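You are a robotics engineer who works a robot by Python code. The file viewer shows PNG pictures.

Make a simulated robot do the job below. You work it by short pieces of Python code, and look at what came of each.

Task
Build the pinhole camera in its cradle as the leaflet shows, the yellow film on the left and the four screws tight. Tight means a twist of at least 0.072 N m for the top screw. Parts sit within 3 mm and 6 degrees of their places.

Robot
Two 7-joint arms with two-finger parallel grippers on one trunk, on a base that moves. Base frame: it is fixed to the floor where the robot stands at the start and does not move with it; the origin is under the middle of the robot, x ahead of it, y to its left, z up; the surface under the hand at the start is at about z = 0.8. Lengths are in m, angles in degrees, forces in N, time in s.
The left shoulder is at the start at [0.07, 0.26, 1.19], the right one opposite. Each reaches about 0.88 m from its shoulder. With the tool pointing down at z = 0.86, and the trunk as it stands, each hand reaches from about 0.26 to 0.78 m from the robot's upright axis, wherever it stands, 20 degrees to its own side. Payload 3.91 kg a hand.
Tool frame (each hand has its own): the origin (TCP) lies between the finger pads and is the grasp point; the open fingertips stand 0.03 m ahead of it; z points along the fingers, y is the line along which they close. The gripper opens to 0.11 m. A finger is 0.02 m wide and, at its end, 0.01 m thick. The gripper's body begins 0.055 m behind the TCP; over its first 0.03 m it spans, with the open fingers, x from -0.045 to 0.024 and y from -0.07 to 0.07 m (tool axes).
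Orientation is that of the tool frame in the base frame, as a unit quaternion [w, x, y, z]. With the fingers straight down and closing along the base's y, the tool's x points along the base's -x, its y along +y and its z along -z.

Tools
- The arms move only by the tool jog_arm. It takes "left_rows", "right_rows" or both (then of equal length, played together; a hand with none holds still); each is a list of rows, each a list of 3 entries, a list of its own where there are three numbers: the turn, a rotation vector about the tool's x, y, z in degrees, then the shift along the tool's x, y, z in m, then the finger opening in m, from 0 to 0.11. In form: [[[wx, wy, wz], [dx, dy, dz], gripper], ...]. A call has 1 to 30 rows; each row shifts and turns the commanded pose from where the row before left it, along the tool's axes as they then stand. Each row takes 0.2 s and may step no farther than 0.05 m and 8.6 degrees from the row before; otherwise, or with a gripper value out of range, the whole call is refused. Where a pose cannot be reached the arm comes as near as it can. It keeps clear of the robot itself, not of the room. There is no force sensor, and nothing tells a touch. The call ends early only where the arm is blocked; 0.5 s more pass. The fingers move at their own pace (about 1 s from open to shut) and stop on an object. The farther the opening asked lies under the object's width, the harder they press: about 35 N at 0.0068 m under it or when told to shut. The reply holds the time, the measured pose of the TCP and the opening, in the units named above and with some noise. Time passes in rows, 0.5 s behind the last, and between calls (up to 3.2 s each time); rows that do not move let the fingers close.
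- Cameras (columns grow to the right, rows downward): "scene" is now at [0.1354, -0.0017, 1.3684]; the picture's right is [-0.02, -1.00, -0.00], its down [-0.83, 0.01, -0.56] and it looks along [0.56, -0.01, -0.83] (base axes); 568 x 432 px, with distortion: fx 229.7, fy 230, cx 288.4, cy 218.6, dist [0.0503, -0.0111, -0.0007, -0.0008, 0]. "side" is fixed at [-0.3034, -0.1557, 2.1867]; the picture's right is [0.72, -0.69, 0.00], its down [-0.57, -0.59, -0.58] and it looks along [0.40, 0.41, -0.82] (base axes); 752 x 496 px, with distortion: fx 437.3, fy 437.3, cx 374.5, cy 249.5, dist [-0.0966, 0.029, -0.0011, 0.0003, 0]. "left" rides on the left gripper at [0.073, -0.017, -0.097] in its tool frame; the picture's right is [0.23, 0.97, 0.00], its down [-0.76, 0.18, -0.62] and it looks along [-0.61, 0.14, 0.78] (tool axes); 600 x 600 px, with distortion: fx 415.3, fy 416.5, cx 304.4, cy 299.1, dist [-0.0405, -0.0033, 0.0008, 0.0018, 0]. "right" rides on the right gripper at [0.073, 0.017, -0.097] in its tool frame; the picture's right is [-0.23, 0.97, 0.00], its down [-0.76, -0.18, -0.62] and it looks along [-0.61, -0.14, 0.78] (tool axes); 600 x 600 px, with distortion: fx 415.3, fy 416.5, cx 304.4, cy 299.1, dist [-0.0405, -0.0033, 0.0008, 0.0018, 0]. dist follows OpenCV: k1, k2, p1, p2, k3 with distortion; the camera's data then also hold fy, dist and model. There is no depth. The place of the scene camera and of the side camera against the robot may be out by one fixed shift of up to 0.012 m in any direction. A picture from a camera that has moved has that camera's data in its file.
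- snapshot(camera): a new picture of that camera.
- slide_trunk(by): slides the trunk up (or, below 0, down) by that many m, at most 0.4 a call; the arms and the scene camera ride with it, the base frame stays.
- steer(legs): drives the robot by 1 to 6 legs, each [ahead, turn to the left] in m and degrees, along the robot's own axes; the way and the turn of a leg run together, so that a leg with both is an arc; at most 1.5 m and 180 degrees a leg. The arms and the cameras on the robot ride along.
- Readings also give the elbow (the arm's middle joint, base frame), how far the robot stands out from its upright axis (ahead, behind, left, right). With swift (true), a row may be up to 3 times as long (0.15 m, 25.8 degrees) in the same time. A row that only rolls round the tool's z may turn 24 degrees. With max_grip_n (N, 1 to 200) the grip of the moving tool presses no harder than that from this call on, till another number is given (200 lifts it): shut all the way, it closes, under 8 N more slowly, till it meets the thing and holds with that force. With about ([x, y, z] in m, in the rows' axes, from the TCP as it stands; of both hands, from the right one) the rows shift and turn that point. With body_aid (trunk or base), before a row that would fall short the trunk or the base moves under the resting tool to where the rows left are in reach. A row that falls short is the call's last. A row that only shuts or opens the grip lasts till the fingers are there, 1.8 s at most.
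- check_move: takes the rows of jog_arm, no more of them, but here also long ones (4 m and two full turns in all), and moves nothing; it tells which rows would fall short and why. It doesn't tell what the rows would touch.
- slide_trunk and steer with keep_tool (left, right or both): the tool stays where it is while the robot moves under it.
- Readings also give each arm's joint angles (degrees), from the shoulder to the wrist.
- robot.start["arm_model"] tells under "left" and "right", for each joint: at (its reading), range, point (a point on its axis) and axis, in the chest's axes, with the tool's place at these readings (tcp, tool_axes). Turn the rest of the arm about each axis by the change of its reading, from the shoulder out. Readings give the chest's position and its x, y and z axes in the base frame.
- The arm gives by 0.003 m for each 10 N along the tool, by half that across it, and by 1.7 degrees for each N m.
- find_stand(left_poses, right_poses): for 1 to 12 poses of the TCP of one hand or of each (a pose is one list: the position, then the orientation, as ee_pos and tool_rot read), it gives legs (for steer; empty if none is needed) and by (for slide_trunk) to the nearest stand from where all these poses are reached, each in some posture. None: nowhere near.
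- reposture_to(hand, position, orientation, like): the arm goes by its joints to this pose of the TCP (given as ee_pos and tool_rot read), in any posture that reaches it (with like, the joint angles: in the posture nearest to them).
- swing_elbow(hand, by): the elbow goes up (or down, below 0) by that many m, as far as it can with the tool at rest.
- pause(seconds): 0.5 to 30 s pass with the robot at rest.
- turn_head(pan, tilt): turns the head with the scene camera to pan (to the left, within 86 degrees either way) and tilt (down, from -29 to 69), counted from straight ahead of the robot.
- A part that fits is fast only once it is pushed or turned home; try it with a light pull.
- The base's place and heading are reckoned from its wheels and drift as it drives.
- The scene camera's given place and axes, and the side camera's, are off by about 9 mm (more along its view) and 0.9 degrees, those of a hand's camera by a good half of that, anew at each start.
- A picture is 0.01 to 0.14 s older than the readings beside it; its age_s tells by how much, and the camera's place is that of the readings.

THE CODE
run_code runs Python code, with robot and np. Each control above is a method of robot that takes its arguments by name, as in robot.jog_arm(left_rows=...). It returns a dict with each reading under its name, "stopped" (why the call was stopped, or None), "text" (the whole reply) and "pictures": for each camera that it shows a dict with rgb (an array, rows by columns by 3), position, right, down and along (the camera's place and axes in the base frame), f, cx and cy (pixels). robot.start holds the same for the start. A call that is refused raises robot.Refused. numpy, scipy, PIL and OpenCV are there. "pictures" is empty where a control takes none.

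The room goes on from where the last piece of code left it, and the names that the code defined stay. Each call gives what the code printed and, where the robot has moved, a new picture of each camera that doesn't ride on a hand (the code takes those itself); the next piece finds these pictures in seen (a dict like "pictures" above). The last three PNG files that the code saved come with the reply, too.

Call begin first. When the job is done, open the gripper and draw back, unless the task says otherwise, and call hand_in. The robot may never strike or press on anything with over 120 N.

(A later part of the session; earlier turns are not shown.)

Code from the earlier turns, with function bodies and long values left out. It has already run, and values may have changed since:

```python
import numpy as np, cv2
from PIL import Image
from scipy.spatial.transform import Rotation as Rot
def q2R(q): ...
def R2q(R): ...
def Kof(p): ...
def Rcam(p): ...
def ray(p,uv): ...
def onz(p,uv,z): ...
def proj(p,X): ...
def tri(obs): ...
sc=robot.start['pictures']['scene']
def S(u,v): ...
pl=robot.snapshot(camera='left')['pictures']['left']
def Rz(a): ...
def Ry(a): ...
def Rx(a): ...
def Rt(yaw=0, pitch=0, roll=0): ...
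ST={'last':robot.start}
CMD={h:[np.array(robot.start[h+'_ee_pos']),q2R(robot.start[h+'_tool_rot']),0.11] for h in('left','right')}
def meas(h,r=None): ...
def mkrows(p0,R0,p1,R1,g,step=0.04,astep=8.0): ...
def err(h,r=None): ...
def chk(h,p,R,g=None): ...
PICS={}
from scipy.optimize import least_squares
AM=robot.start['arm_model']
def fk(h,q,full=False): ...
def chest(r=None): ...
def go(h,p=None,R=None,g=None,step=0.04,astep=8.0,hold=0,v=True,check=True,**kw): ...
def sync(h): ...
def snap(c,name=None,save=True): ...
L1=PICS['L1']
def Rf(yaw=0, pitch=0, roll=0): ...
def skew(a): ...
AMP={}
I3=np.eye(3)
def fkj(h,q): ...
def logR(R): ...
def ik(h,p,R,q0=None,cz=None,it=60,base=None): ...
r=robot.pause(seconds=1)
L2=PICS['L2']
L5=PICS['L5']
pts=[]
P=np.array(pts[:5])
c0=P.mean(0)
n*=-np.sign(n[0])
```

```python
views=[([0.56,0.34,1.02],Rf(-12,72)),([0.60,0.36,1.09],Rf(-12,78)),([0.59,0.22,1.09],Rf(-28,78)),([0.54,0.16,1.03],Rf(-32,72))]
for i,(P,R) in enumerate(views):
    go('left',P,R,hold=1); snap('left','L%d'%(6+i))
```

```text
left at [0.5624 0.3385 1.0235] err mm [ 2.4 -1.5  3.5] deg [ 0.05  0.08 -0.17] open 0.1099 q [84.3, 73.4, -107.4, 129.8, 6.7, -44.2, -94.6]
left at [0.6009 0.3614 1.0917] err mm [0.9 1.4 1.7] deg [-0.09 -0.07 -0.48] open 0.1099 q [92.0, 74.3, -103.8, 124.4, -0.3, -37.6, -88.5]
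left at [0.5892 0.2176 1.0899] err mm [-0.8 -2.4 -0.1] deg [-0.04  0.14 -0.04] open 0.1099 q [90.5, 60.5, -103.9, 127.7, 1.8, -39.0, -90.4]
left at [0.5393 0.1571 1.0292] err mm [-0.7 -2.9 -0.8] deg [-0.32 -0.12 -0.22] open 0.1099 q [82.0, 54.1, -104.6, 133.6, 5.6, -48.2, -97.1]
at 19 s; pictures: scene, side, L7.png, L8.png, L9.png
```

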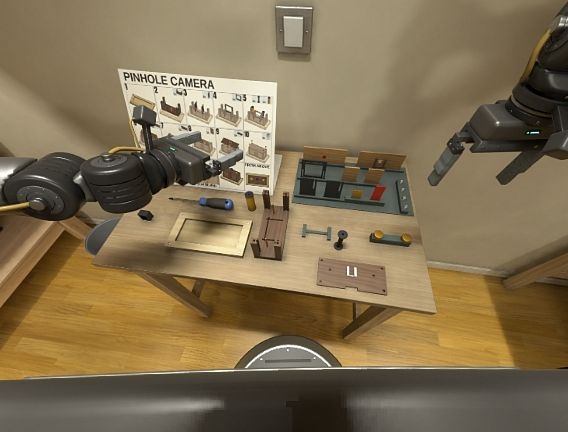

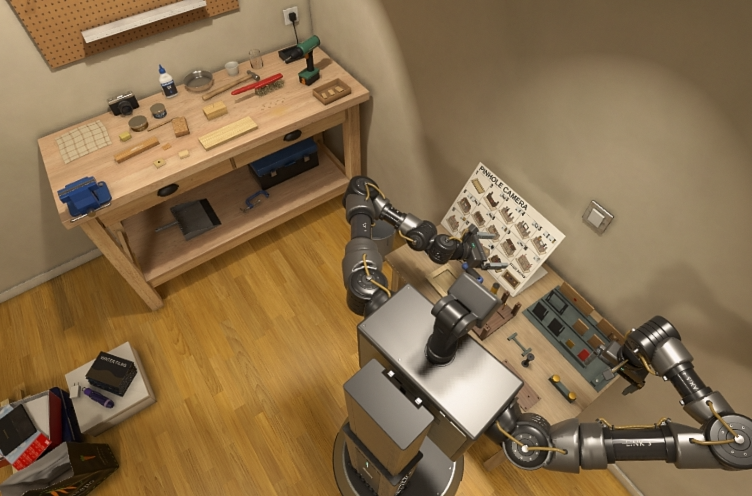

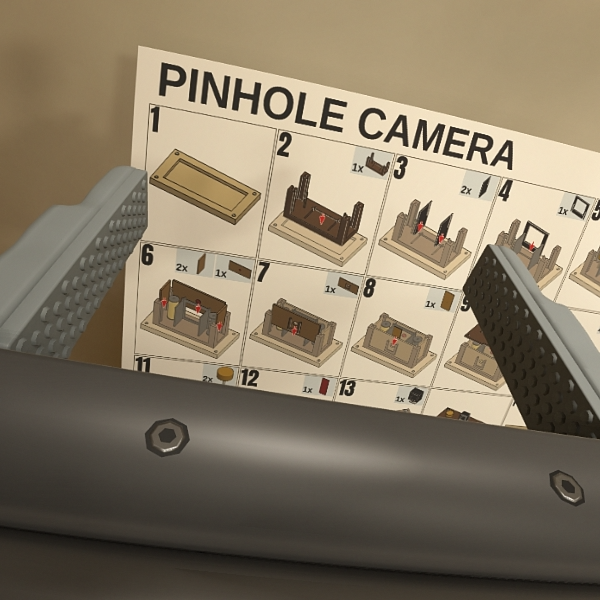

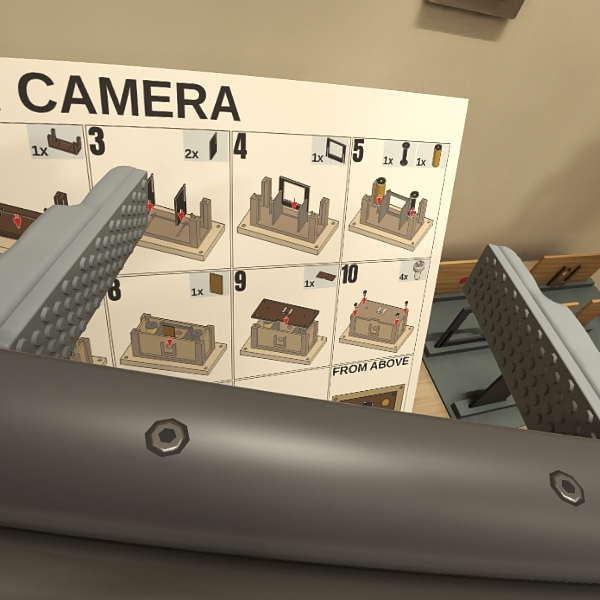

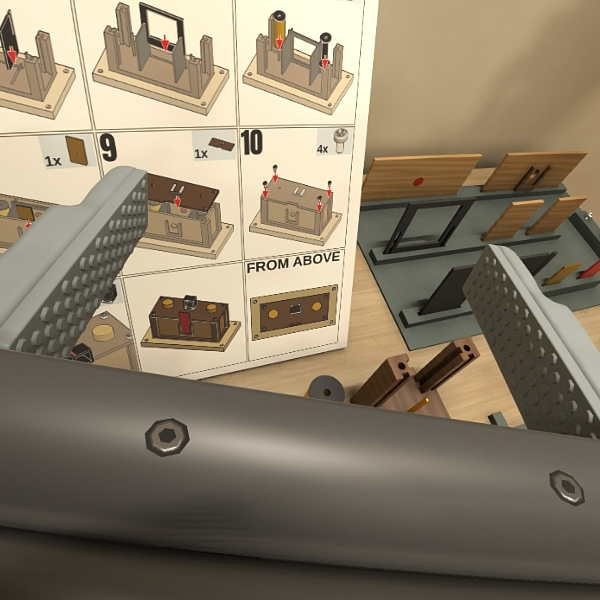

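```python
PICS['L0']=pl; pl['cam']='left'; L1['cam']='left'
def und(p,uv): return cv2.undistortPointsIter(np.array(uv,float).reshape(-1,1,2),Kof(p),np.array(p['dist'],float),None,None,(3,50,1e-9))[:,0]
def gmask(cam):
    m=np.full((600,600),255,np.uint8)
    poly=np.array([(0,235),(110,158),(156,162),(156,235),(85,350),(515,415),(455,290),(482,235),(520,240),(600,320),(600,600),(0,600)])
    if cam=='right': poly=np.array([(600-x,y) for x,y in poly])
    cv2.fillPoly(m,[poly.astype(np.int32)],0); return m
sift=cv2.SIFT_create(contrastThreshold=0.02)
def feats(p):
    if 'kp' not in p:
        g=cv2.resize(cv2.cvtColor(p['rgb'],cv2.COLOR_RGB2GRAY),None,fx=2,fy=2,interpolation=cv2.INTER_CUBIC)
        m=cv2.resize(gmask(p['cam']),None,fx=2,fy=2) if p['cam'] in('left','right') else None
        k,d=sift.detectAndCompute(g,m)
        p['kp']=(np.array([x.pt for x in k])-0.25+0.5)/2-0.5; p['des']=d
    return p['kp'],p['des']
def hmatch(a,b,thr=1.2):
    ka,da=feats(a);kb,db=feats(b)
    ms=cv2.BFMatcher().knnMatch(da,db,k=2); ms=[m for m,n in ms if m.distance<0.8*n.distance]
    if len(ms)<12: return None
    A=und(a,ka[[m.queryIdx for m in ms]]);B=und(b,kb[[m.trainIdx for m in ms]])
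    H,inl=cv2.findHomography(A,B,cv2.RANSAC,thr/415,maxIters=5000)
    if H is None: return None
    inl=inl.ravel()>0
    return A[inl],B[inl]
names=['L0','L2','L3','L4','L5','L6','L7','L8','L9']
M={}
for i,a in enumerate(names):
    for b in names[i+1:]:
        m=hmatch(PICS[a],PICS[b])
        if m is not None and len(m[0])>=40: M[a,b]=m
print({k:len(v[0]) for k,v in M.items()})
def campose(p,x):
    R=Rcam(p); return np.array(p['position'])+R@x[:3], R@Rot.from_rotvec(x[3:6]).as_matrix()
def res(x,det=False):
    n=np.array([-1,x[6],x[7]]);d=x[8];out={}
    for (a,b),(A,B) in M.items():
        oa,Ra=campose(PICS[a],x);ob,Rb=campose(PICS[b],x)
        r=np.c_[A,np.ones(len(A))]@Ra.T; X=oa+r*((d-oa@n)/(r@n))[:,None]
        Y=(X-ob)@Rb; out[a,b]=(Y[:,:2]/Y[:,2:]-B)*415
    if det: return out
    return np.concatenate([v.ravel()*min(1,np.sqrt(100/len(v))) for v in out.values()])
s=least_squares(res,np.r_[np.zeros(6),0.16,0.4,-0.25],loss='soft_l1',x_scale=0.01)
print(s.x[:3]*1000,np.degrees(s.x[3:6]),s.x[6:])
for k,v in res(s.x,True).items(): print(k,len(v),np.round(v.mean(0),1),np.round(v.std(0),1))
```

```text
{('L0', 'L2'): 618, ('L0', 'L3'): 47, ('L0', 'L5'): 149, ('L0', 'L6'): 85, ('L0', 'L8'): 231, ('L0', 'L9'): 262, ('L2', 'L3'): 42, ('L2', 'L5'): 286, ('L2', 'L6'): 248, ('L2', 'L7'): 161, ('L2', 'L8'): 273, ('L2', 'L9'): 309, ('L3', 'L4'): 67, ('L3', 'L5'): 54, ('L3', 'L9'): 79, ('L5', 'L6'): 407, ('L5', 'L7'): 92, ('L5', 'L8'): 193, ('L5', 'L9'): 340, ('L6', 'L7'): 430, ('L6', 'L8'): 269, ('L6', 'L9'): 192, ('L7', 'L8'): 243, ('L8', 'L9'): 286}
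[-3.7704  3.5516 10.2025] [ 0.4436 -0.4804  0.0244] [ 0.158   0.585  -0.1153]
('L0', 'L2') 618 [-1.5 -0. ] [0.4 0.4]
('L0', 'L3') 47 [-1.9 -0.4] [0.5 0.5]
('L0', 'L5') 149 [1.5 1.5] [1.5 0.5]
('L0', 'L6') 85 [ 2. -0.] [0.4 0.9]
('L0', 'L8') 231 [ 0.5 -1.4] [0.5 0.6]
('L0', 'L9') 262 [ 1.2 -0.3] [0.6 0.7]
('L2', 'L3') 42 [ -22.8 -775.8] [167.7 331.4]
('L2', 'L5') 286 [-0.3  1.9] [1.1 0.5]
('L2', 'L6') 248 [0.1 0.6] [0.5 1. ]
('L2', 'L7') 161 [-0.4  0.7] [0.5 0.6]
('L2', 'L8') 273 [-1.2 -0.7] [0.4 0.5]
('L2', 'L9') 309 [-0.7  0.4] [0.5 0.5]
('L3', 'L4') 67 [3.5 2.5] [4.4 0.7]
('L3', 'L5') 54 [ 1.3 -0. ] [0.3 0.3]
('L3', 'L9') 79 [ 1.8 -1. ] [0.4 0.4]
('L5', 'L6') 407 [ 0.5 -0.9] [1.1 0.8]
('L5', 'L7') 92 [-0.4 -0.3] [0.7 0.4]
('L5', 'L8') 193 [-0.4 -2. ] [0.9 0.5]
('L5', 'L9') 340 [ 0.  -1.5] [0.9 0.8]
('L6', 'L7') 430 [-0.3  0.8] [0.3 0.3]
('L6', 'L8') 269 [-1.2 -0.8] [0.5 0.4]
('L6', 'L9') 192 [-0.8  0.4] [0.9 0.5]
('L7', 'L8') 243 [-0.7 -1.9] [0.6 0.6]
('L8', 'L9') 286 [1.  1.4] [0.6 0.6]
at 19 s; pictures: none, as the robot has not moved
```

```python
M.pop(('L2','L3'));M.pop(('L3','L4'))
s=least_squares(res,s.x,loss='soft_l1',x_scale=0.01); XL=s.x.copy(); print(XL)
HE={'left':XL[:6].copy(),'right':np.zeros(6)}
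def cor(p):
    if p.get('cam') not in HE: return p
    o,R=campose(p,HE[p['cam']]); q=dict(p); q['position']=o;q['right'],q['down'],q['along']=R.T; q['cam']=None; return q
LN=np.array([-1,XL[6],XL[7]]);Ld=XL[8]/np.linalg.norm(LN);LN/=np.linalg.norm(LN)
def onleaf(p,uv):
    p=cor(p);d=ray(p,uv);o=p['position'];return o+d*(Ld-o@LN)/(d@LN)
BRc=onleaf(PICS['L9'],(347,347));TRc=onleaf(PICS['L8'],(468,99));TLc=onleaf(PICS['L7'],(139,46));print(BRc,TRc,TLc)
LU=(TRc-TLc);LW=np.linalg.norm(LU);LU/=LW;LV=np.cross(LU,LN);LV*=np.sign((BRc-TRc)@LV);LH=(BRc-TRc)@LV;print(LW,LH,LU,LV,LN)
def rect(p,u0,u1,v0,v1,ppm=6000):
    p=cor(p);us=np.arange(u0,u1,1/ppm);vs=np.arange(v0,v1,1/ppm);U,V=np.meshgrid(us,vs)
    X=TLc+U[...,None]*LU+V[...,None]*LV
    uv=projv(p,X.reshape(-1,3)).reshape(U.shape+(2,)).astype(np.float32)
    return cv2.remap(p['rgb'],uv[...,0],uv[...,1],cv2.INTER_LANCZOS4)
def projv(p,X):
    Y=(np.atleast_2d(X)-np.array(p['position']))@Rcam(p);x=Y[:,0]/Y[:,2];y=Y[:,1]/Y[:,2];k1,k2,p1,p2,k3=p['dist'];r2=x*x+y*y
    f=1+k1*r2+k2*r2*r2+k3*r2**3
    return np.c_[(x*f+2*p1*x*y+p2*(r2+2*x*x))*p['f']+p['cx'],(y*f+p1*(r2+2*y*y)+2*p2*x*y)*p['fy']+p['cy']]
for nm,uv in (('L7',(150,103)),('L7',(279,129)),('L7',(141,242)),('L9',(246,262))):
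    X=onleaf(PICS[nm],uv)-TLc;print(X@LU,X@LV)
CAMT={'left':np.array([0.0722,-0.017,-0.0969]),'right':np.array([0.0722,0.017,-0.0969])}
HANDPTS=np.array([(x,y,z) for x in(-.01,.01) for y in(-.066,.066) for z in(.03,)]+[(x,y,z) for x in(-.045,.024) for y in(-.075,.075) for z in(-.055,-.12)]+[(.1,y,-.09) for y in(-.04,.04)])
def leafpose(u,v,R,clear=0.03):
    C=TLc+u*LU+v*LV
    d=R@np.array([-0.36,0.10,0.93]);d/=np.linalg.norm(d)
    for t in np.arange(0.12,0.4,0.002):
        P=C-d*t-R@CAMT['left'];H=P+HANDPTS@R.T
        if (H@LN-Ld).min()>clear and H[:,2].min()>0.885: return P,t,H[:,2].min()
for u in(0.13,0.22,0.33):
    P,t,zm=leafpose(u,0.095,Rf(-15,72));print(P,t,zm,ik('left',P,Rf(-15,72)))
```

```text
[-0.0051  0.0011  0.0104  0.0006 -0.0049  0.0017  0.1636  0.5893 -0.111 ]
[0.5912 0.0379 0.8045] [0.7393 0.0132 1.0627] [0.8074 0.4276 1.0632]
0.4199861043539843 0.2986739572835862 [-0.162  -0.9868 -0.001 ] [-0.4959  0.0823 -0.8645] [-0.8531  0.1395  0.5027]
0.008843593472293515 0.03007605131814462
0.08936093690731854 0.03025355452012905
0.009182165195282959 0.11812289208439229
0.331903090514538 0.20590268965174063
[0.6713 0.3265 0.9966] 0.18200000000000005 0.9708434768959944 (array([ 65.,  60., -80., 107.,  -4., -32., -97.]), 0.0, 37, array([0.265, 0.573, 1.11 ]))
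[0.6568 0.2377 0.9966] 0.18200000000000005 0.9707513795506952 (array([ 65.,  52., -80., 113.,  -3., -46., -98.]), 0.0, 31, array([0.304, 0.537, 1.089]))
[0.6389 0.1292 0.9964] 0.18200000000000005 0.970638816128663 (array([  66.,   38.,  -85.,  115.,    2.,  -62., -101.]), 0.0, 29, array([0.359, 0.468, 1.069]))
at 19 s; pictures: none, as the robot has not moved
```

```python
CELL={}
def cellpic(k,R):
    row,col=(k-1)//5,(k-1)%5;u0=0.009+0.0806*col;v0=0.030+0.088*row
    P,t,zm=leafpose(u0+0.04,v0+0.048,R,0.025)
    go('left',P,R,hold=1,v=False)
    ims=[];p=snap('left','C%d'%k,save=False)
    q=dict(p);q['rgb']=np.mean([p['rgb']]+[snap('left',save=False)['rgb'] for _ in range(2)],0).astype(np.uint8)
    CELL[k]=rect(q,u0-0.002,u0+0.083,v0-0.002,v0+0.09,9000)
    print(k,P,t,zm)
for k in (5,4,3,2): cellpic(k,Rf(-18,72))
Image.fromarray(np.hstack([CELL[2],CELL[3]])).save('c23.png');Image.fromarray(np.hstack([CELL[4],CELL[5]])).save('c45.png')
```

```text
5 [0.6432 0.0898 1.0098] 0.18000000000000005 0.9840353956809509
4 [0.6562 0.1693 1.0099] 0.18000000000000005 0.9841178739701855
3 [0.6693 0.2489 1.01  ] 0.18000000000000005 0.98420035225942
2 [0.6824 0.3284 1.0101] 0.18000000000000005 0.9842828305486546
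at 24 s; pictures: scene, side, c23.png, c45.png
```

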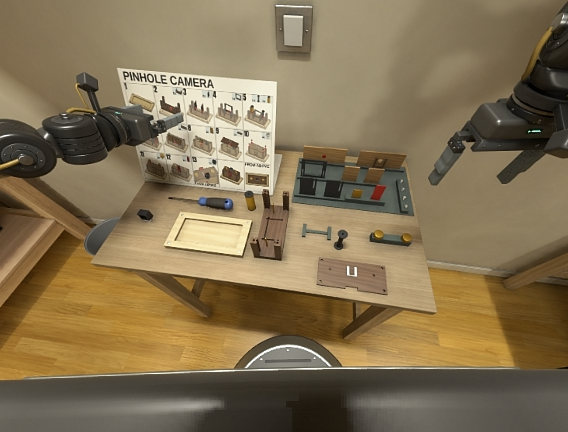

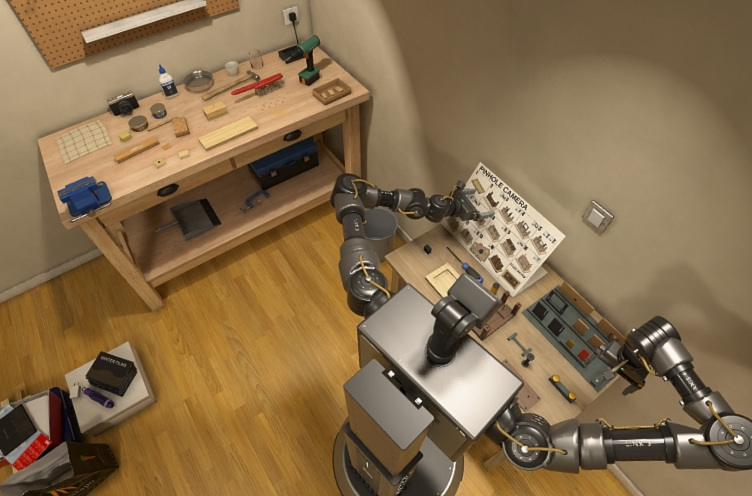

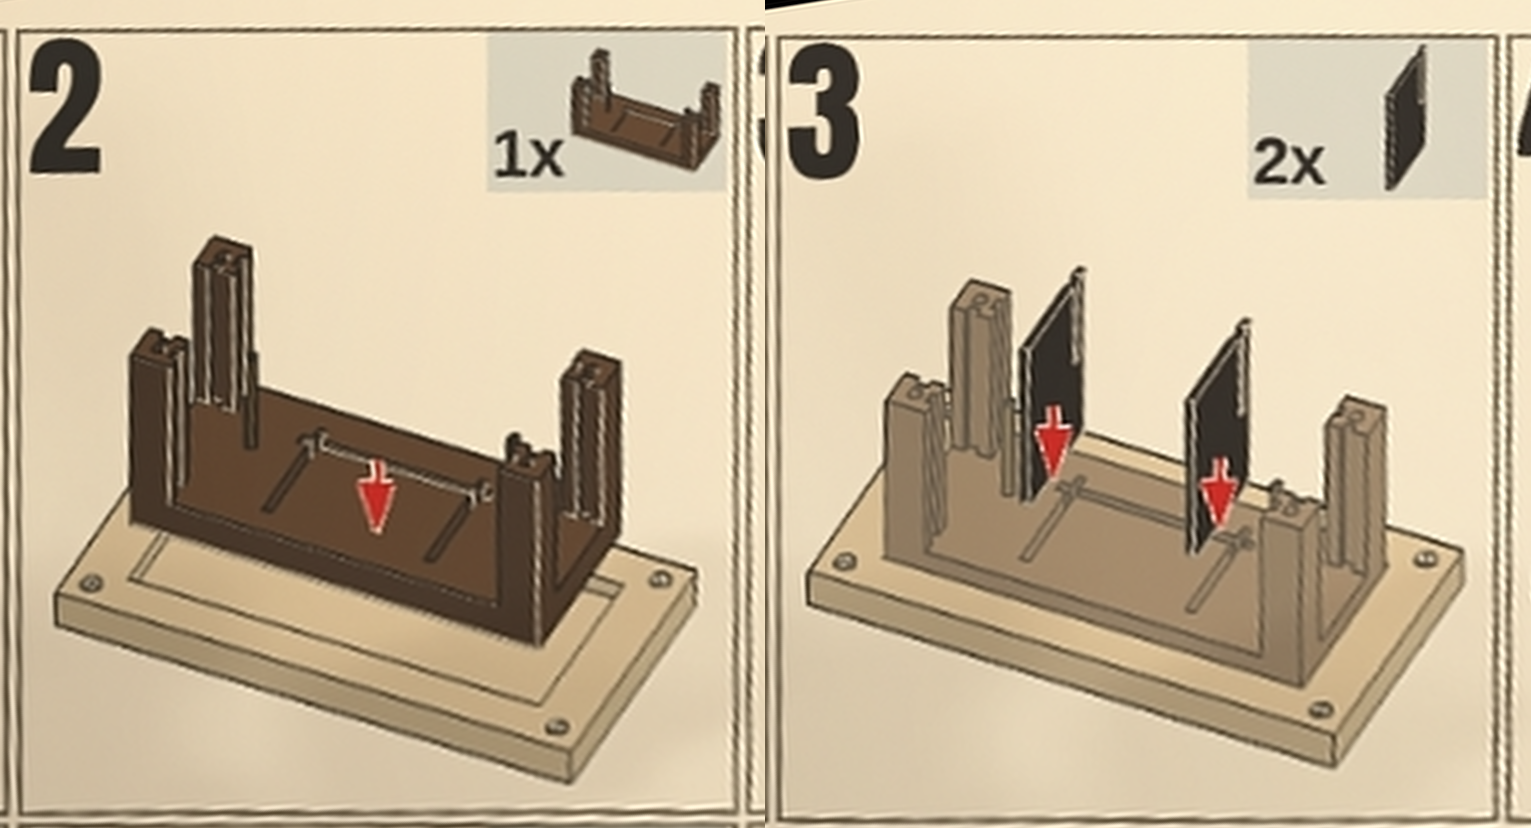

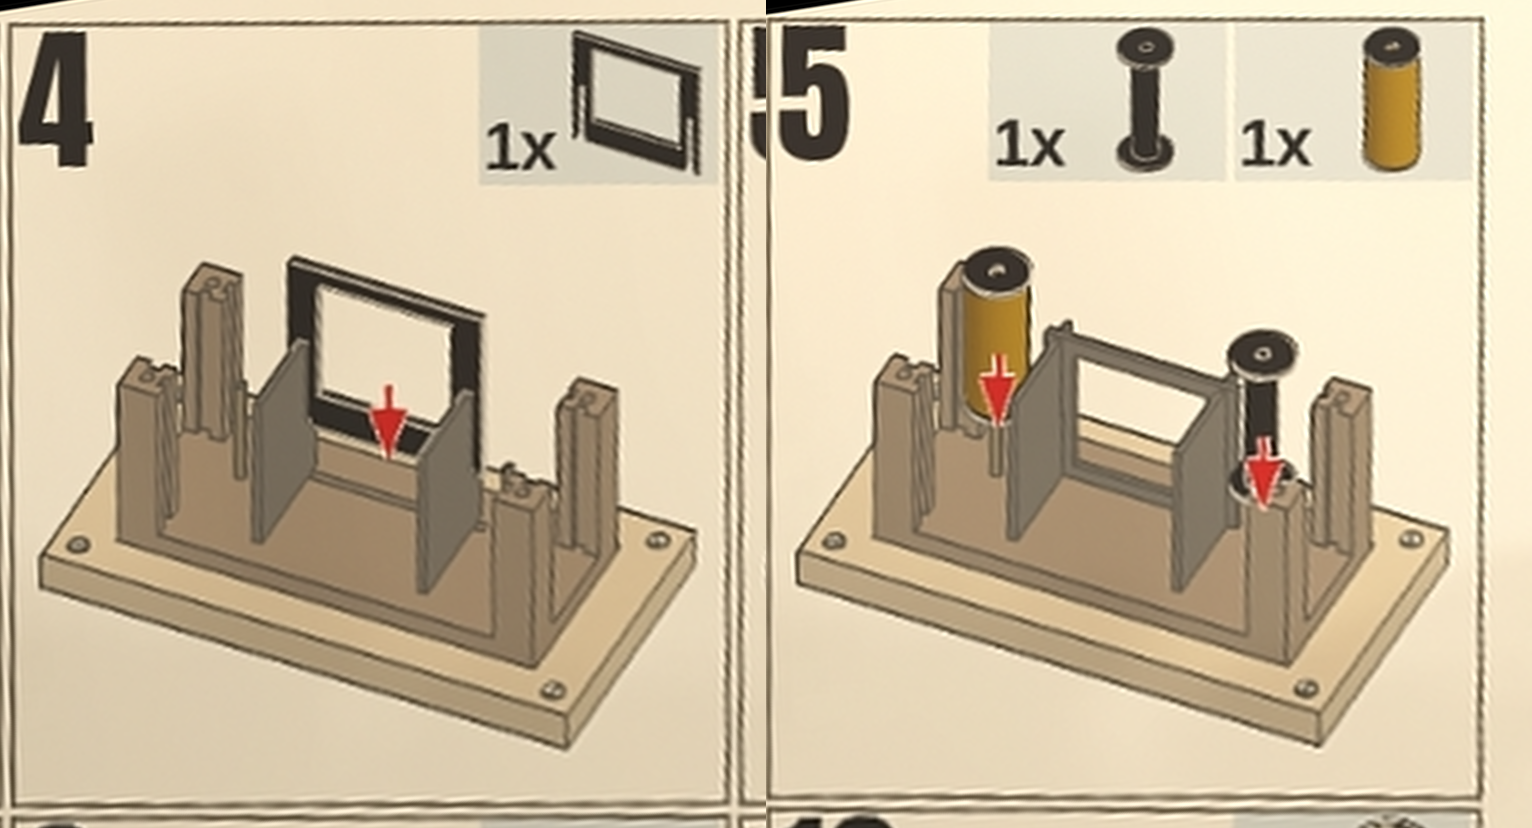

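```python
for k in (6,7,8,9,10): cellpic(k,Rf(-18,66))
Image.fromarray(np.hstack([CELL[6],CELL[7]])).save('c67.png');Image.fromarray(np.hstack([CELL[8],CELL[9]])).save('c89.png');Image.fromarray(CELL[10]).save('c10.png')
```

```text
6 [0.6561 0.4133 0.9384] 0.17600000000000005 0.9170711145973518
7 [0.6431 0.3338 0.9383] 0.17600000000000005 0.9169886363081172
8 [0.63   0.2543 0.9382] 0.17600000000000005 0.9169061580188826
9 [0.6169 0.1747 0.9382] 0.17600000000000005 0.9168236797296481
10 [0.6039 0.0952 0.9381] 0.17600000000000005 0.9167412014404135
at 29 s; pictures: scene, side, c67.png, c89.png, c10.png
```

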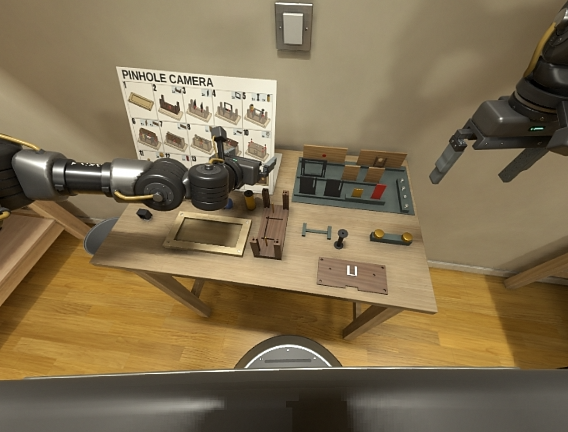

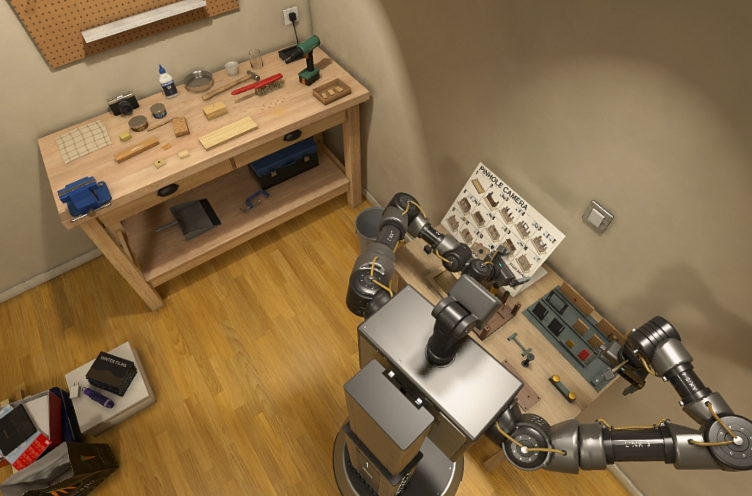

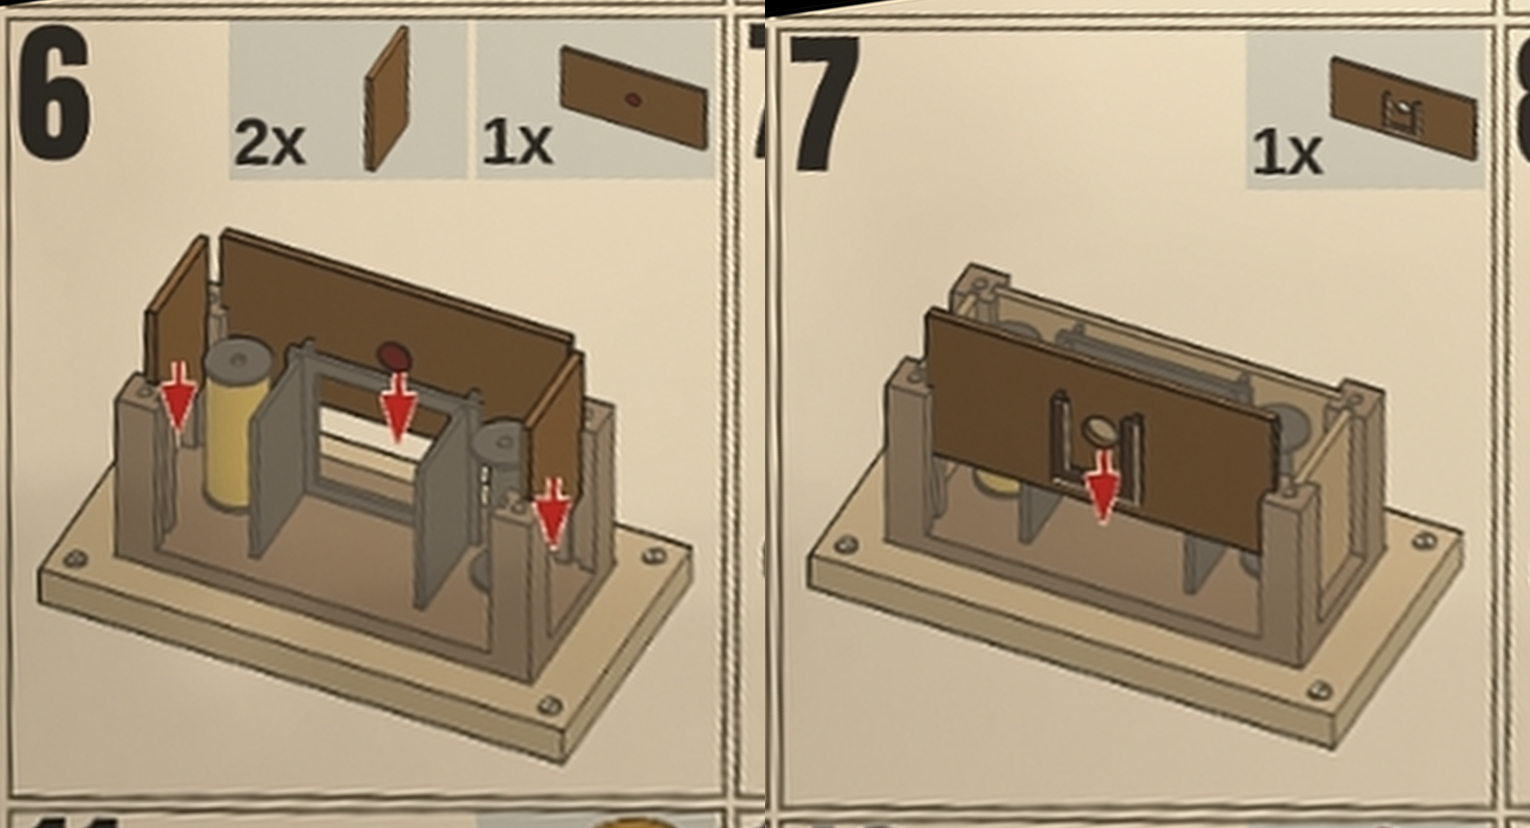

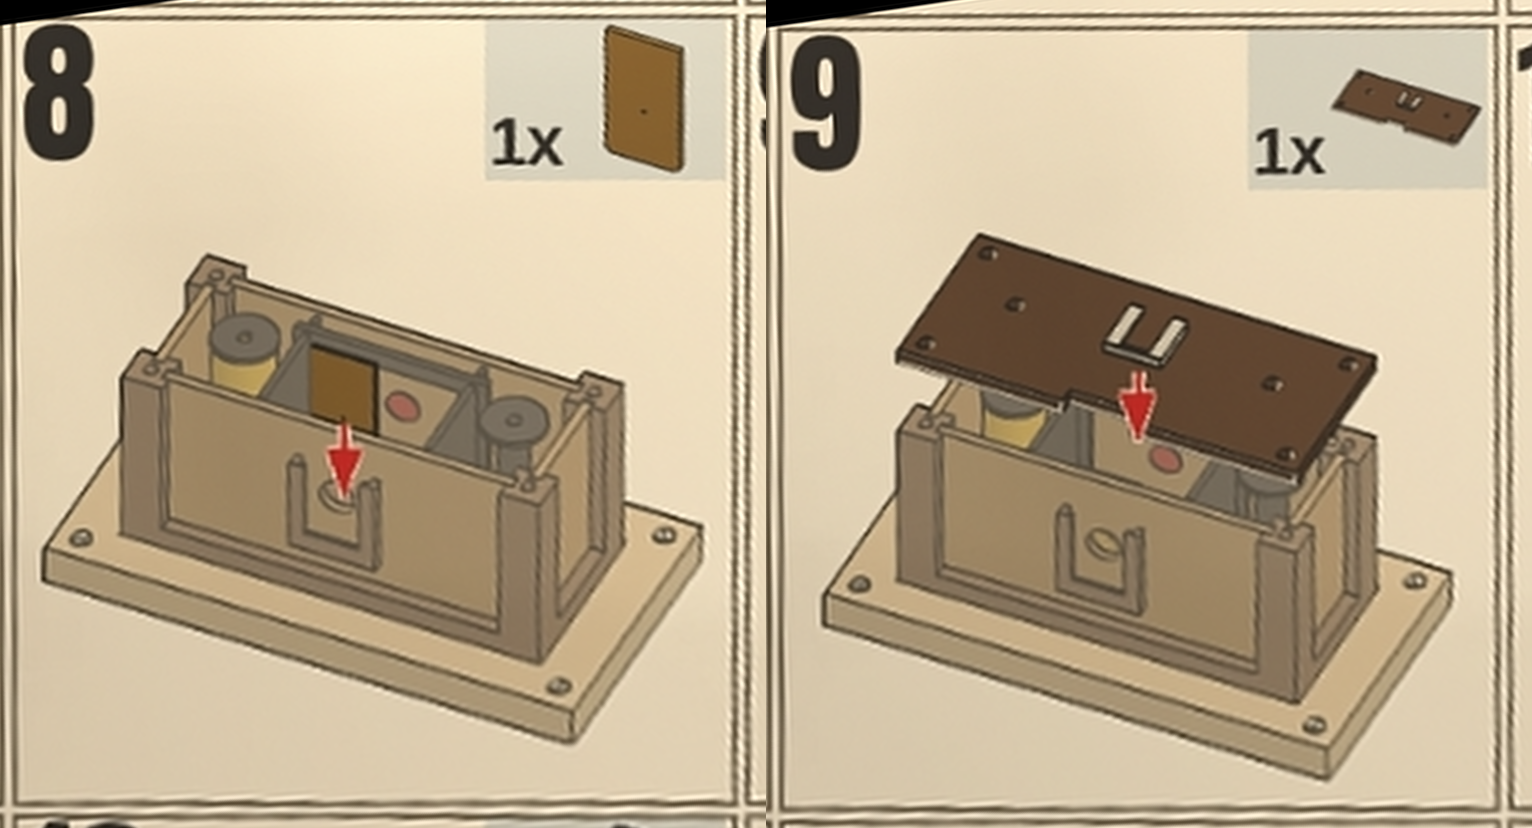

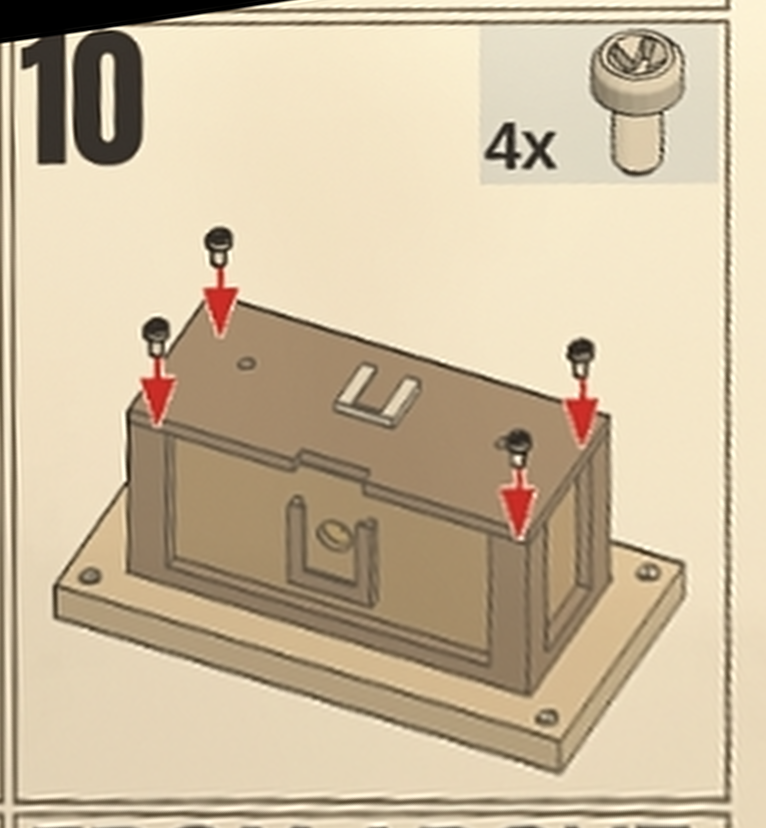

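```python
def leafpose(u,v,R,clear=0.03,zmin=0.9):
    C=TLc+u*LU+v*LV
    d=R@np.array([-0.40,0.10,0.91]);d/=np.linalg.norm(d)
    for t in np.arange(0.12,0.4,0.002):
        P=C-d*t-R@CAMT['left'];H=P+HANDPTS@R.T
        if (H@LN-Ld).min()>clear and H[:,2].min()>(zmin if u>0.25 else 0.86): return P,t,H[:,2].min()
go('left',[0.57,0.11,0.96],Rf(-18,50),v=False)
for k in (15,14,13,12,11): cellpic(k,Rf(-18,48 if k>13 else 55))
Image.fromarray(np.hstack([CELL[11],CELL[12]])).save('ca.png');Image.fromarray(np.hstack([CELL[13],CELL[14]])).save('cb.png');Image.fromarray(CELL[15]).save('cc.png')
go('left',[0.55,0.33,0.99],Rf(-18,45))
```

```text
15 [0.5583 0.1082 0.9279] 0.2240000000000001 0.9003753871934463
14 [0.5714 0.1877 0.928 ] 0.2240000000000001 0.9004578654826809
13 [0.5926 0.2606 0.8868] 0.18600000000000005 0.8614227089025279
12 [0.6057 0.3401 0.8869] 0.18600000000000005 0.8615051871917625
11 [0.6187 0.4197 0.887 ] 0.18600000000000005 0.8615876654809971
left at [0.5504 0.3274 0.9879] err mm [ 0.4 -2.6 -2.1] deg [ 0.   -0.03 -0.06] open 0.1099 q [82.7, 65.9, -81.9, 124.6, -55.1, -28.7, -60.0]
at 38 s; pictures: scene, side, ca.png, cb.png, cc.png
```

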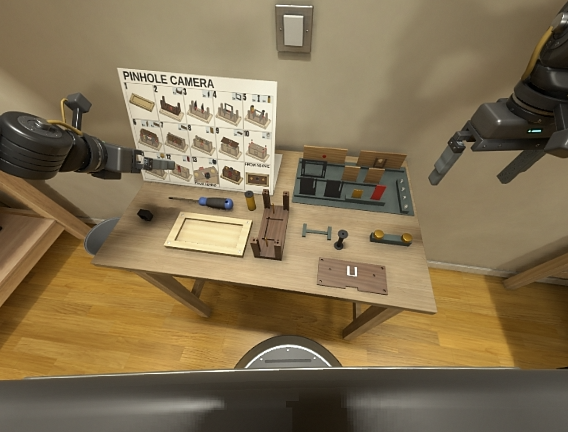

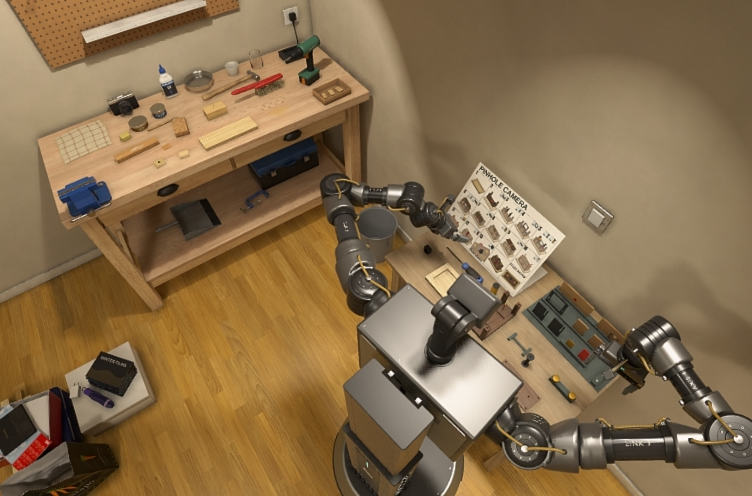

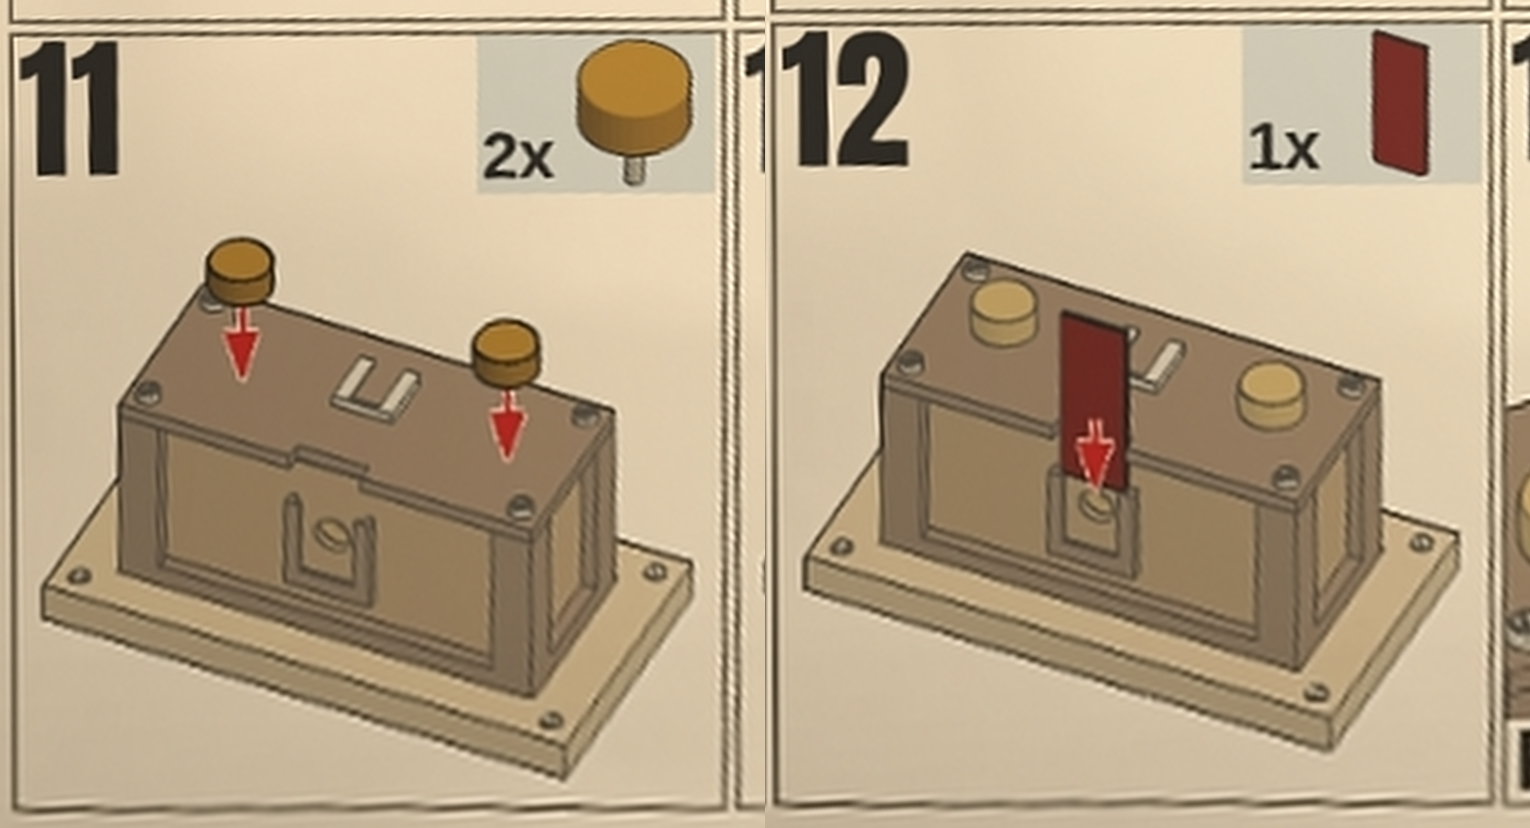

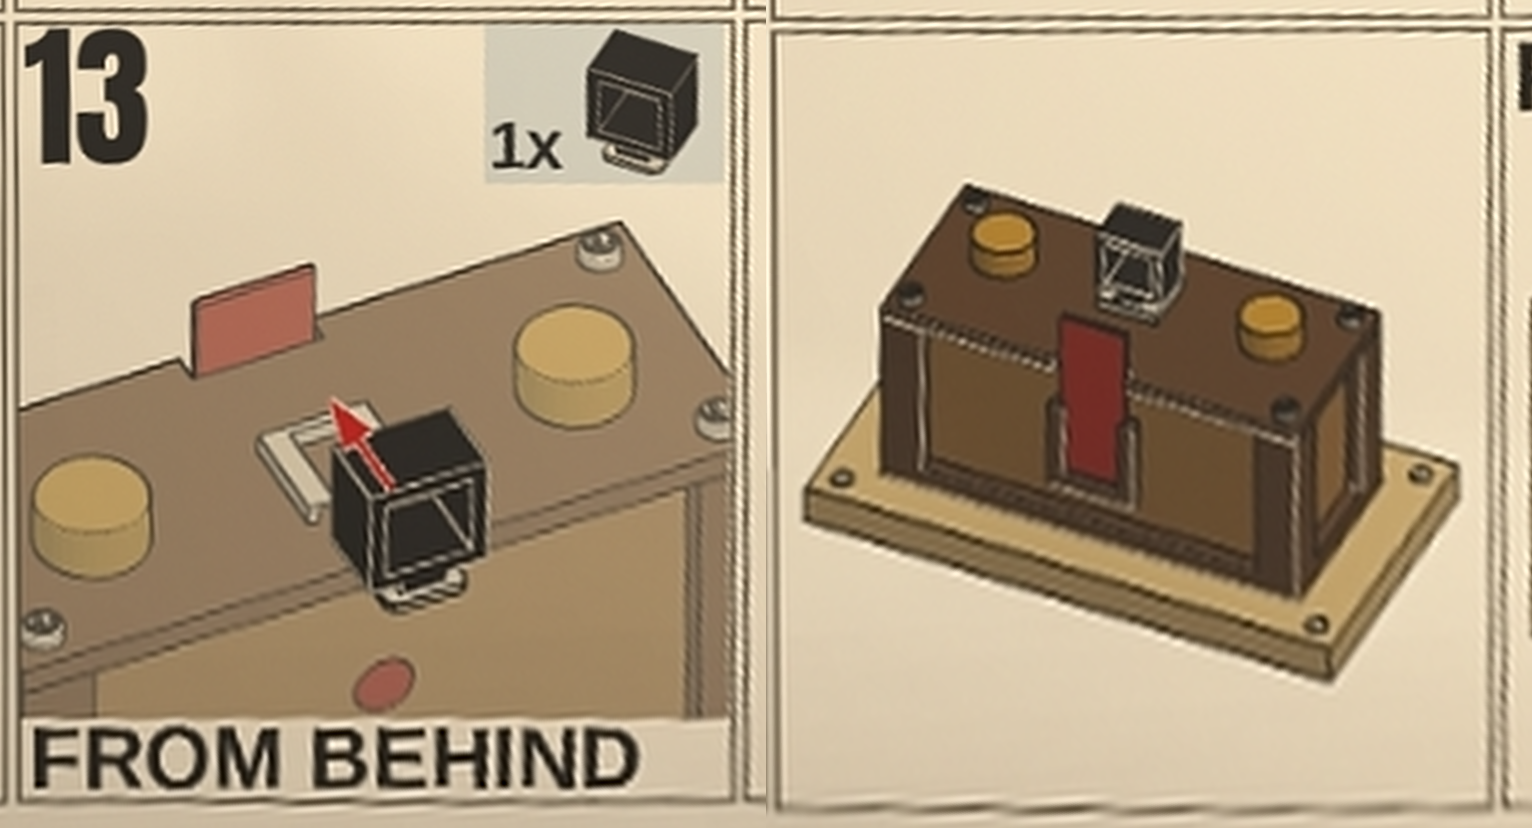

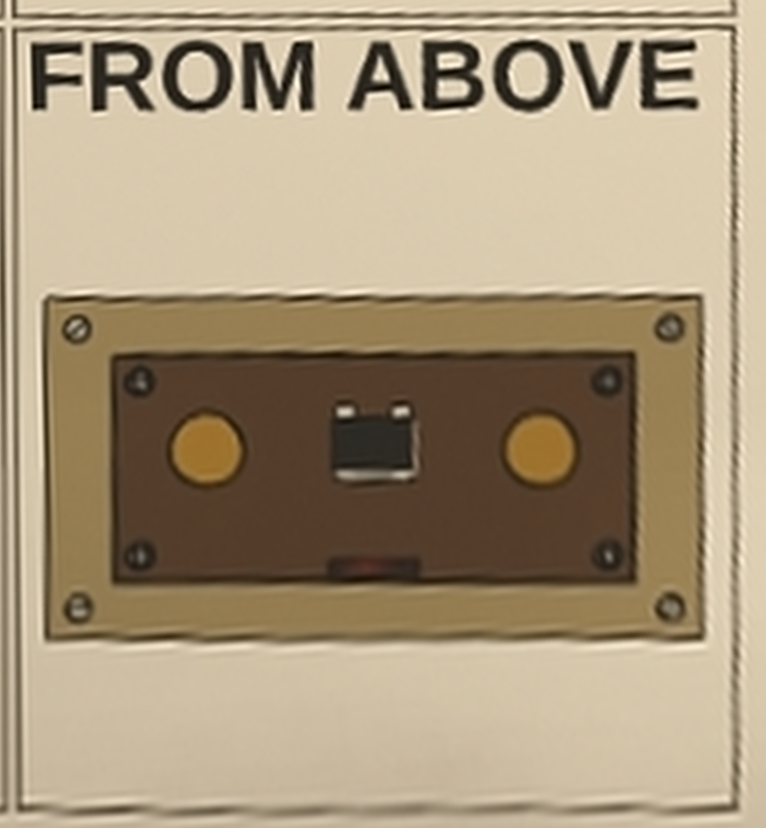

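```python
go('left',[0.5,0.28,1.05],Rf(-10,10))
P0=CMD['left'][0].copy()
for d in ([0,0,0],[0,0,0],[0.001,0,0],[0.002,0,0],[0.003,0,0],[0.002,0,0],[0,0,0],[0,0.002,0],[0,0,0],[0,0,-0.02],[0,0,0],[0,0,0.02],[0,0,0]):
    go('left',P0+d,v=False);print(d,np.round(err('left')[0],1),np.round(err('left')[1],2),ST['last']['chest position'])
sd=robot.start['pictures']['side']
for n,uv,z in (('bench leg',(355,203),0),('bench leg2',(157,305),0),('box',(155,400),0),('bin',(376,222),0.3),('bag',(115,460),0)): print(n,onz(sd,uv,z))
for n,uv in (('legFL',(205,316)),('legFR',(345,336))): print(n,onz(sc,uv,0))
```

```text
left at [0.5002 0.279  1.0496] err mm [ 0.2 -1.  -0.4] deg [-0.07 -0.36 -0.14] open 0.1099 q [113.4, 43.0, -99.0, 117.3, -84.0, 9.2, -25.8]
[0, 0, 0] [-0.4 -2.9 -1.4] [-0.07 -0.36 -0.14] [-0.0007, -0.0011, 1.1921]
[0, 0, 0] [ 0.9 -2.9 -0.7] [-0.07 -0.36 -0.14] [-0.0002, 0.0005, 1.1913]
[0.001, 0, 0] [ 2.1 -1.3  0.7] [-0.07 -0.36 -0.14] [0.001, -0.0007, 1.1909]
[0.002, 0, 0] [-0.2 -3.4 -0.7] [ 0.05 -0.37 -0.13] [0.0011, -0.0008, 1.189]
[0.003, 0, 0] [ 0.6 -2.6 -0.2] [-0.07 -0.36 -0.14] [-0.0008, -0.0001, 1.1917]
[0.002, 0, 0] [ 1.  -0.9 -0.5] [ 0.07 -0.26 -0.24] [-0.0002, -0.0012, 1.1905]
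[0, 0, 0] [ 0.9 -2.8 -0.5] [ 0.07 -0.26 -0.24] [-0.0004, -0.0012, 1.1909]
[0, 0.002, 0] [-0.8 -2.  -0.5] [ 0.07 -0.26 -0.24] [-0.0003, -0.0011, 1.1908]
[0, 0, 0] [ 1.4 -1.4  0.9] [ 0.07 -0.26 -0.24] [-0.0003, -0.0014, 1.1906]
[0, 0, -0.02] [ 0.3 -1.4  0.8] [-0.05 -0.25 -0.25] [-0.0, -0.0007, 1.1901]
[0, 0, 0] [ 1.4 -1.5  0.1] [-0.05 -0.25 -0.25] [0.0002, -0.001, 1.1901]
[0, 0, 0.02] [ 1.  -3.7  0.5] [-0.05 -0.25 -0.25] [0.0013, 0.0012, 1.1894]
[0, 0, 0] [-0.2 -2.7  1.6] [ 0.07 -0.26 -0.24] [-0.0005, 0.0001, 1.1912]
bench leg [0.9369 1.3146 0.    ]
bench leg2 [-0.4033  1.5409  0.    ]
box [-0.6807  1.0544  0.    ]
bin [0.7562 0.9296 0.3   ]
bag [-0.9705  0.9288  0.    ]
legFL [0.4226 0.4544 0.    ]
legFR [ 0.309  -0.3046  0.    ]
at 47 s; pictures: scene, side
```

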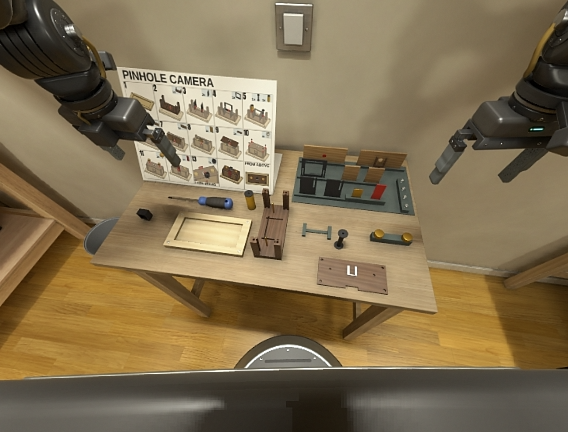

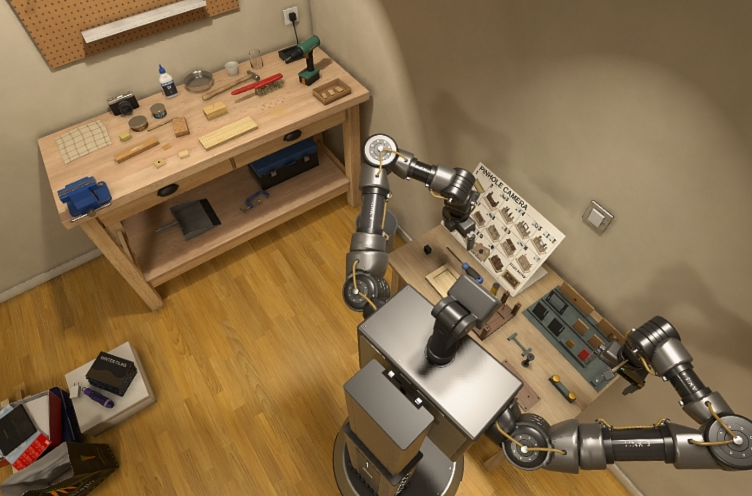

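```python
c0=np.array([0.47,0.212]);ex=np.array([np.cos(np.radians(-9)),np.sin(np.radians(-9))]);ey=np.array([-ex[1],ex[0]])
need=[(*(c0+a*ex+b*ey),z) for a in(-.03,.03) for b in(-.075,.075) for z in(0.88,1.06)]+[(0.33,-0.16,0.83),(0.33,-0.16,0.95),(0.66,-0.33,0.88),(0.66,-0.33,1.0),(0.69,-0.12,0.88),(0.69,-0.12,1.0),(0.56,-0.35,0.84),(0.55,0.1,0.88),(0.57,0.19,0.83)]
for base in ((0,0.22,0),(0,0.28,0),(0,0.28,-9),(0,0.34,-9),(0.03,0.28,0),(-0.03,0.28,0),(0,0.2,10),(0,0.15,15)):
  for cz in (1.19,1.28):
    o=[ik('right',P,Rf(-9),[100,20,-110,100,-60,0,0],cz,40,base) for P in need]
    print(base,cz,[x[2] if x[1]<0.002 else -1 for x in o])
```

```text
(0, 0.22, 0) 1.19 [23, 24, 10, 12, 22, 22, 10, 10, 10, 0, -1, -1, 13, 4, 16, 21, 20]
(0, 0.22, 0) 1.28 [21, 24, 9, 11, 21, 23, 9, 10, 21, 7, -1, -1, 3, 12, 22, 21, 18]
(0, 0.28, 0) 1.19 [22, 21, 18, 21, 22, 21, 19, 19, 13, 2, -1, -1, 4, -1, 17, 21, 20]
(0, 0.28, 0) 1.28 [22, 21, 18, 19, 22, 22, 18, 19, 23, 10, -1, -1, -1, 4, 11, 21, 20]
(0, 0.28, -9) 1.19 [23, 24, 8, 10, 22, 22, 7, 7, 16, 11, -1, -1, -1, -1, -1, 21, 14]
(0, 0.28, -9) 1.28 [21, 23, 8, 9, 21, 23, 6, 8, 22, 15, -1, -1, -1, -1, -1, 20, 11]
(0, 0.34, -9) 1.19 [22, 22, 17, 19, 22, 21, 16, 16, 15, 8, -1, -1, -1, -1, -1, 20, 20]
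(0, 0.34, -9) 1.28 [22, 22, 16, 18, 21, 22, 15, 16, 22, 13, -1, -1, -1, -1, -1, 21, 19]
(0.03, 0.28, 0) 1.19 [18, 15, 18, 21, 22, 21, 20, 21, 11, -1, -1, -1, 16, 10, 16, 21, 21]
(0.03, 0.28, 0) 1.28 [21, 14, 18, 19, 22, 22, 19, 20, 23, 8, -1, -1, 21, 16, 23, 21, 21]
(-0.03, 0.28, 0) 1.19 [22, 22, 18, 20, 21, 21, 18, 17, 14, 5, -1, -1, -1, -1, 0, 20, 20]
(-0.03, 0.28, 0) 1.28 [22, 22, 18, 19, 21, 21, 17, 18, 23, 11, -1, -1, -1, -1, -1, 21, 19]
(0, 0.2, 10) 1.19 [22, 18, 18, 20, 22, 21, 20, 20, 2, -1, 14, 3, 16, 13, 14, 21, 21]
(0, 0.2, 10) 1.28 [21, 18, 18, 19, 22, 22, 19, 21, 15, -1, 17, 12, 19, 15, 23, 21, 21]
(0, 0.15, 15) 1.19 [22, 19, 17, 19, 22, 21, 19, 19, -1, -1, 13, 6, 16, 13, 13, 21, 21]
(0, 0.15, 15) 1.28 [21, 19, 17, 18, 22, 22, 18, 20, 10, -1, 19, 11, 20, 15, 24, 21, 21]
at 47 s; pictures: none, as the robot has not moved
```

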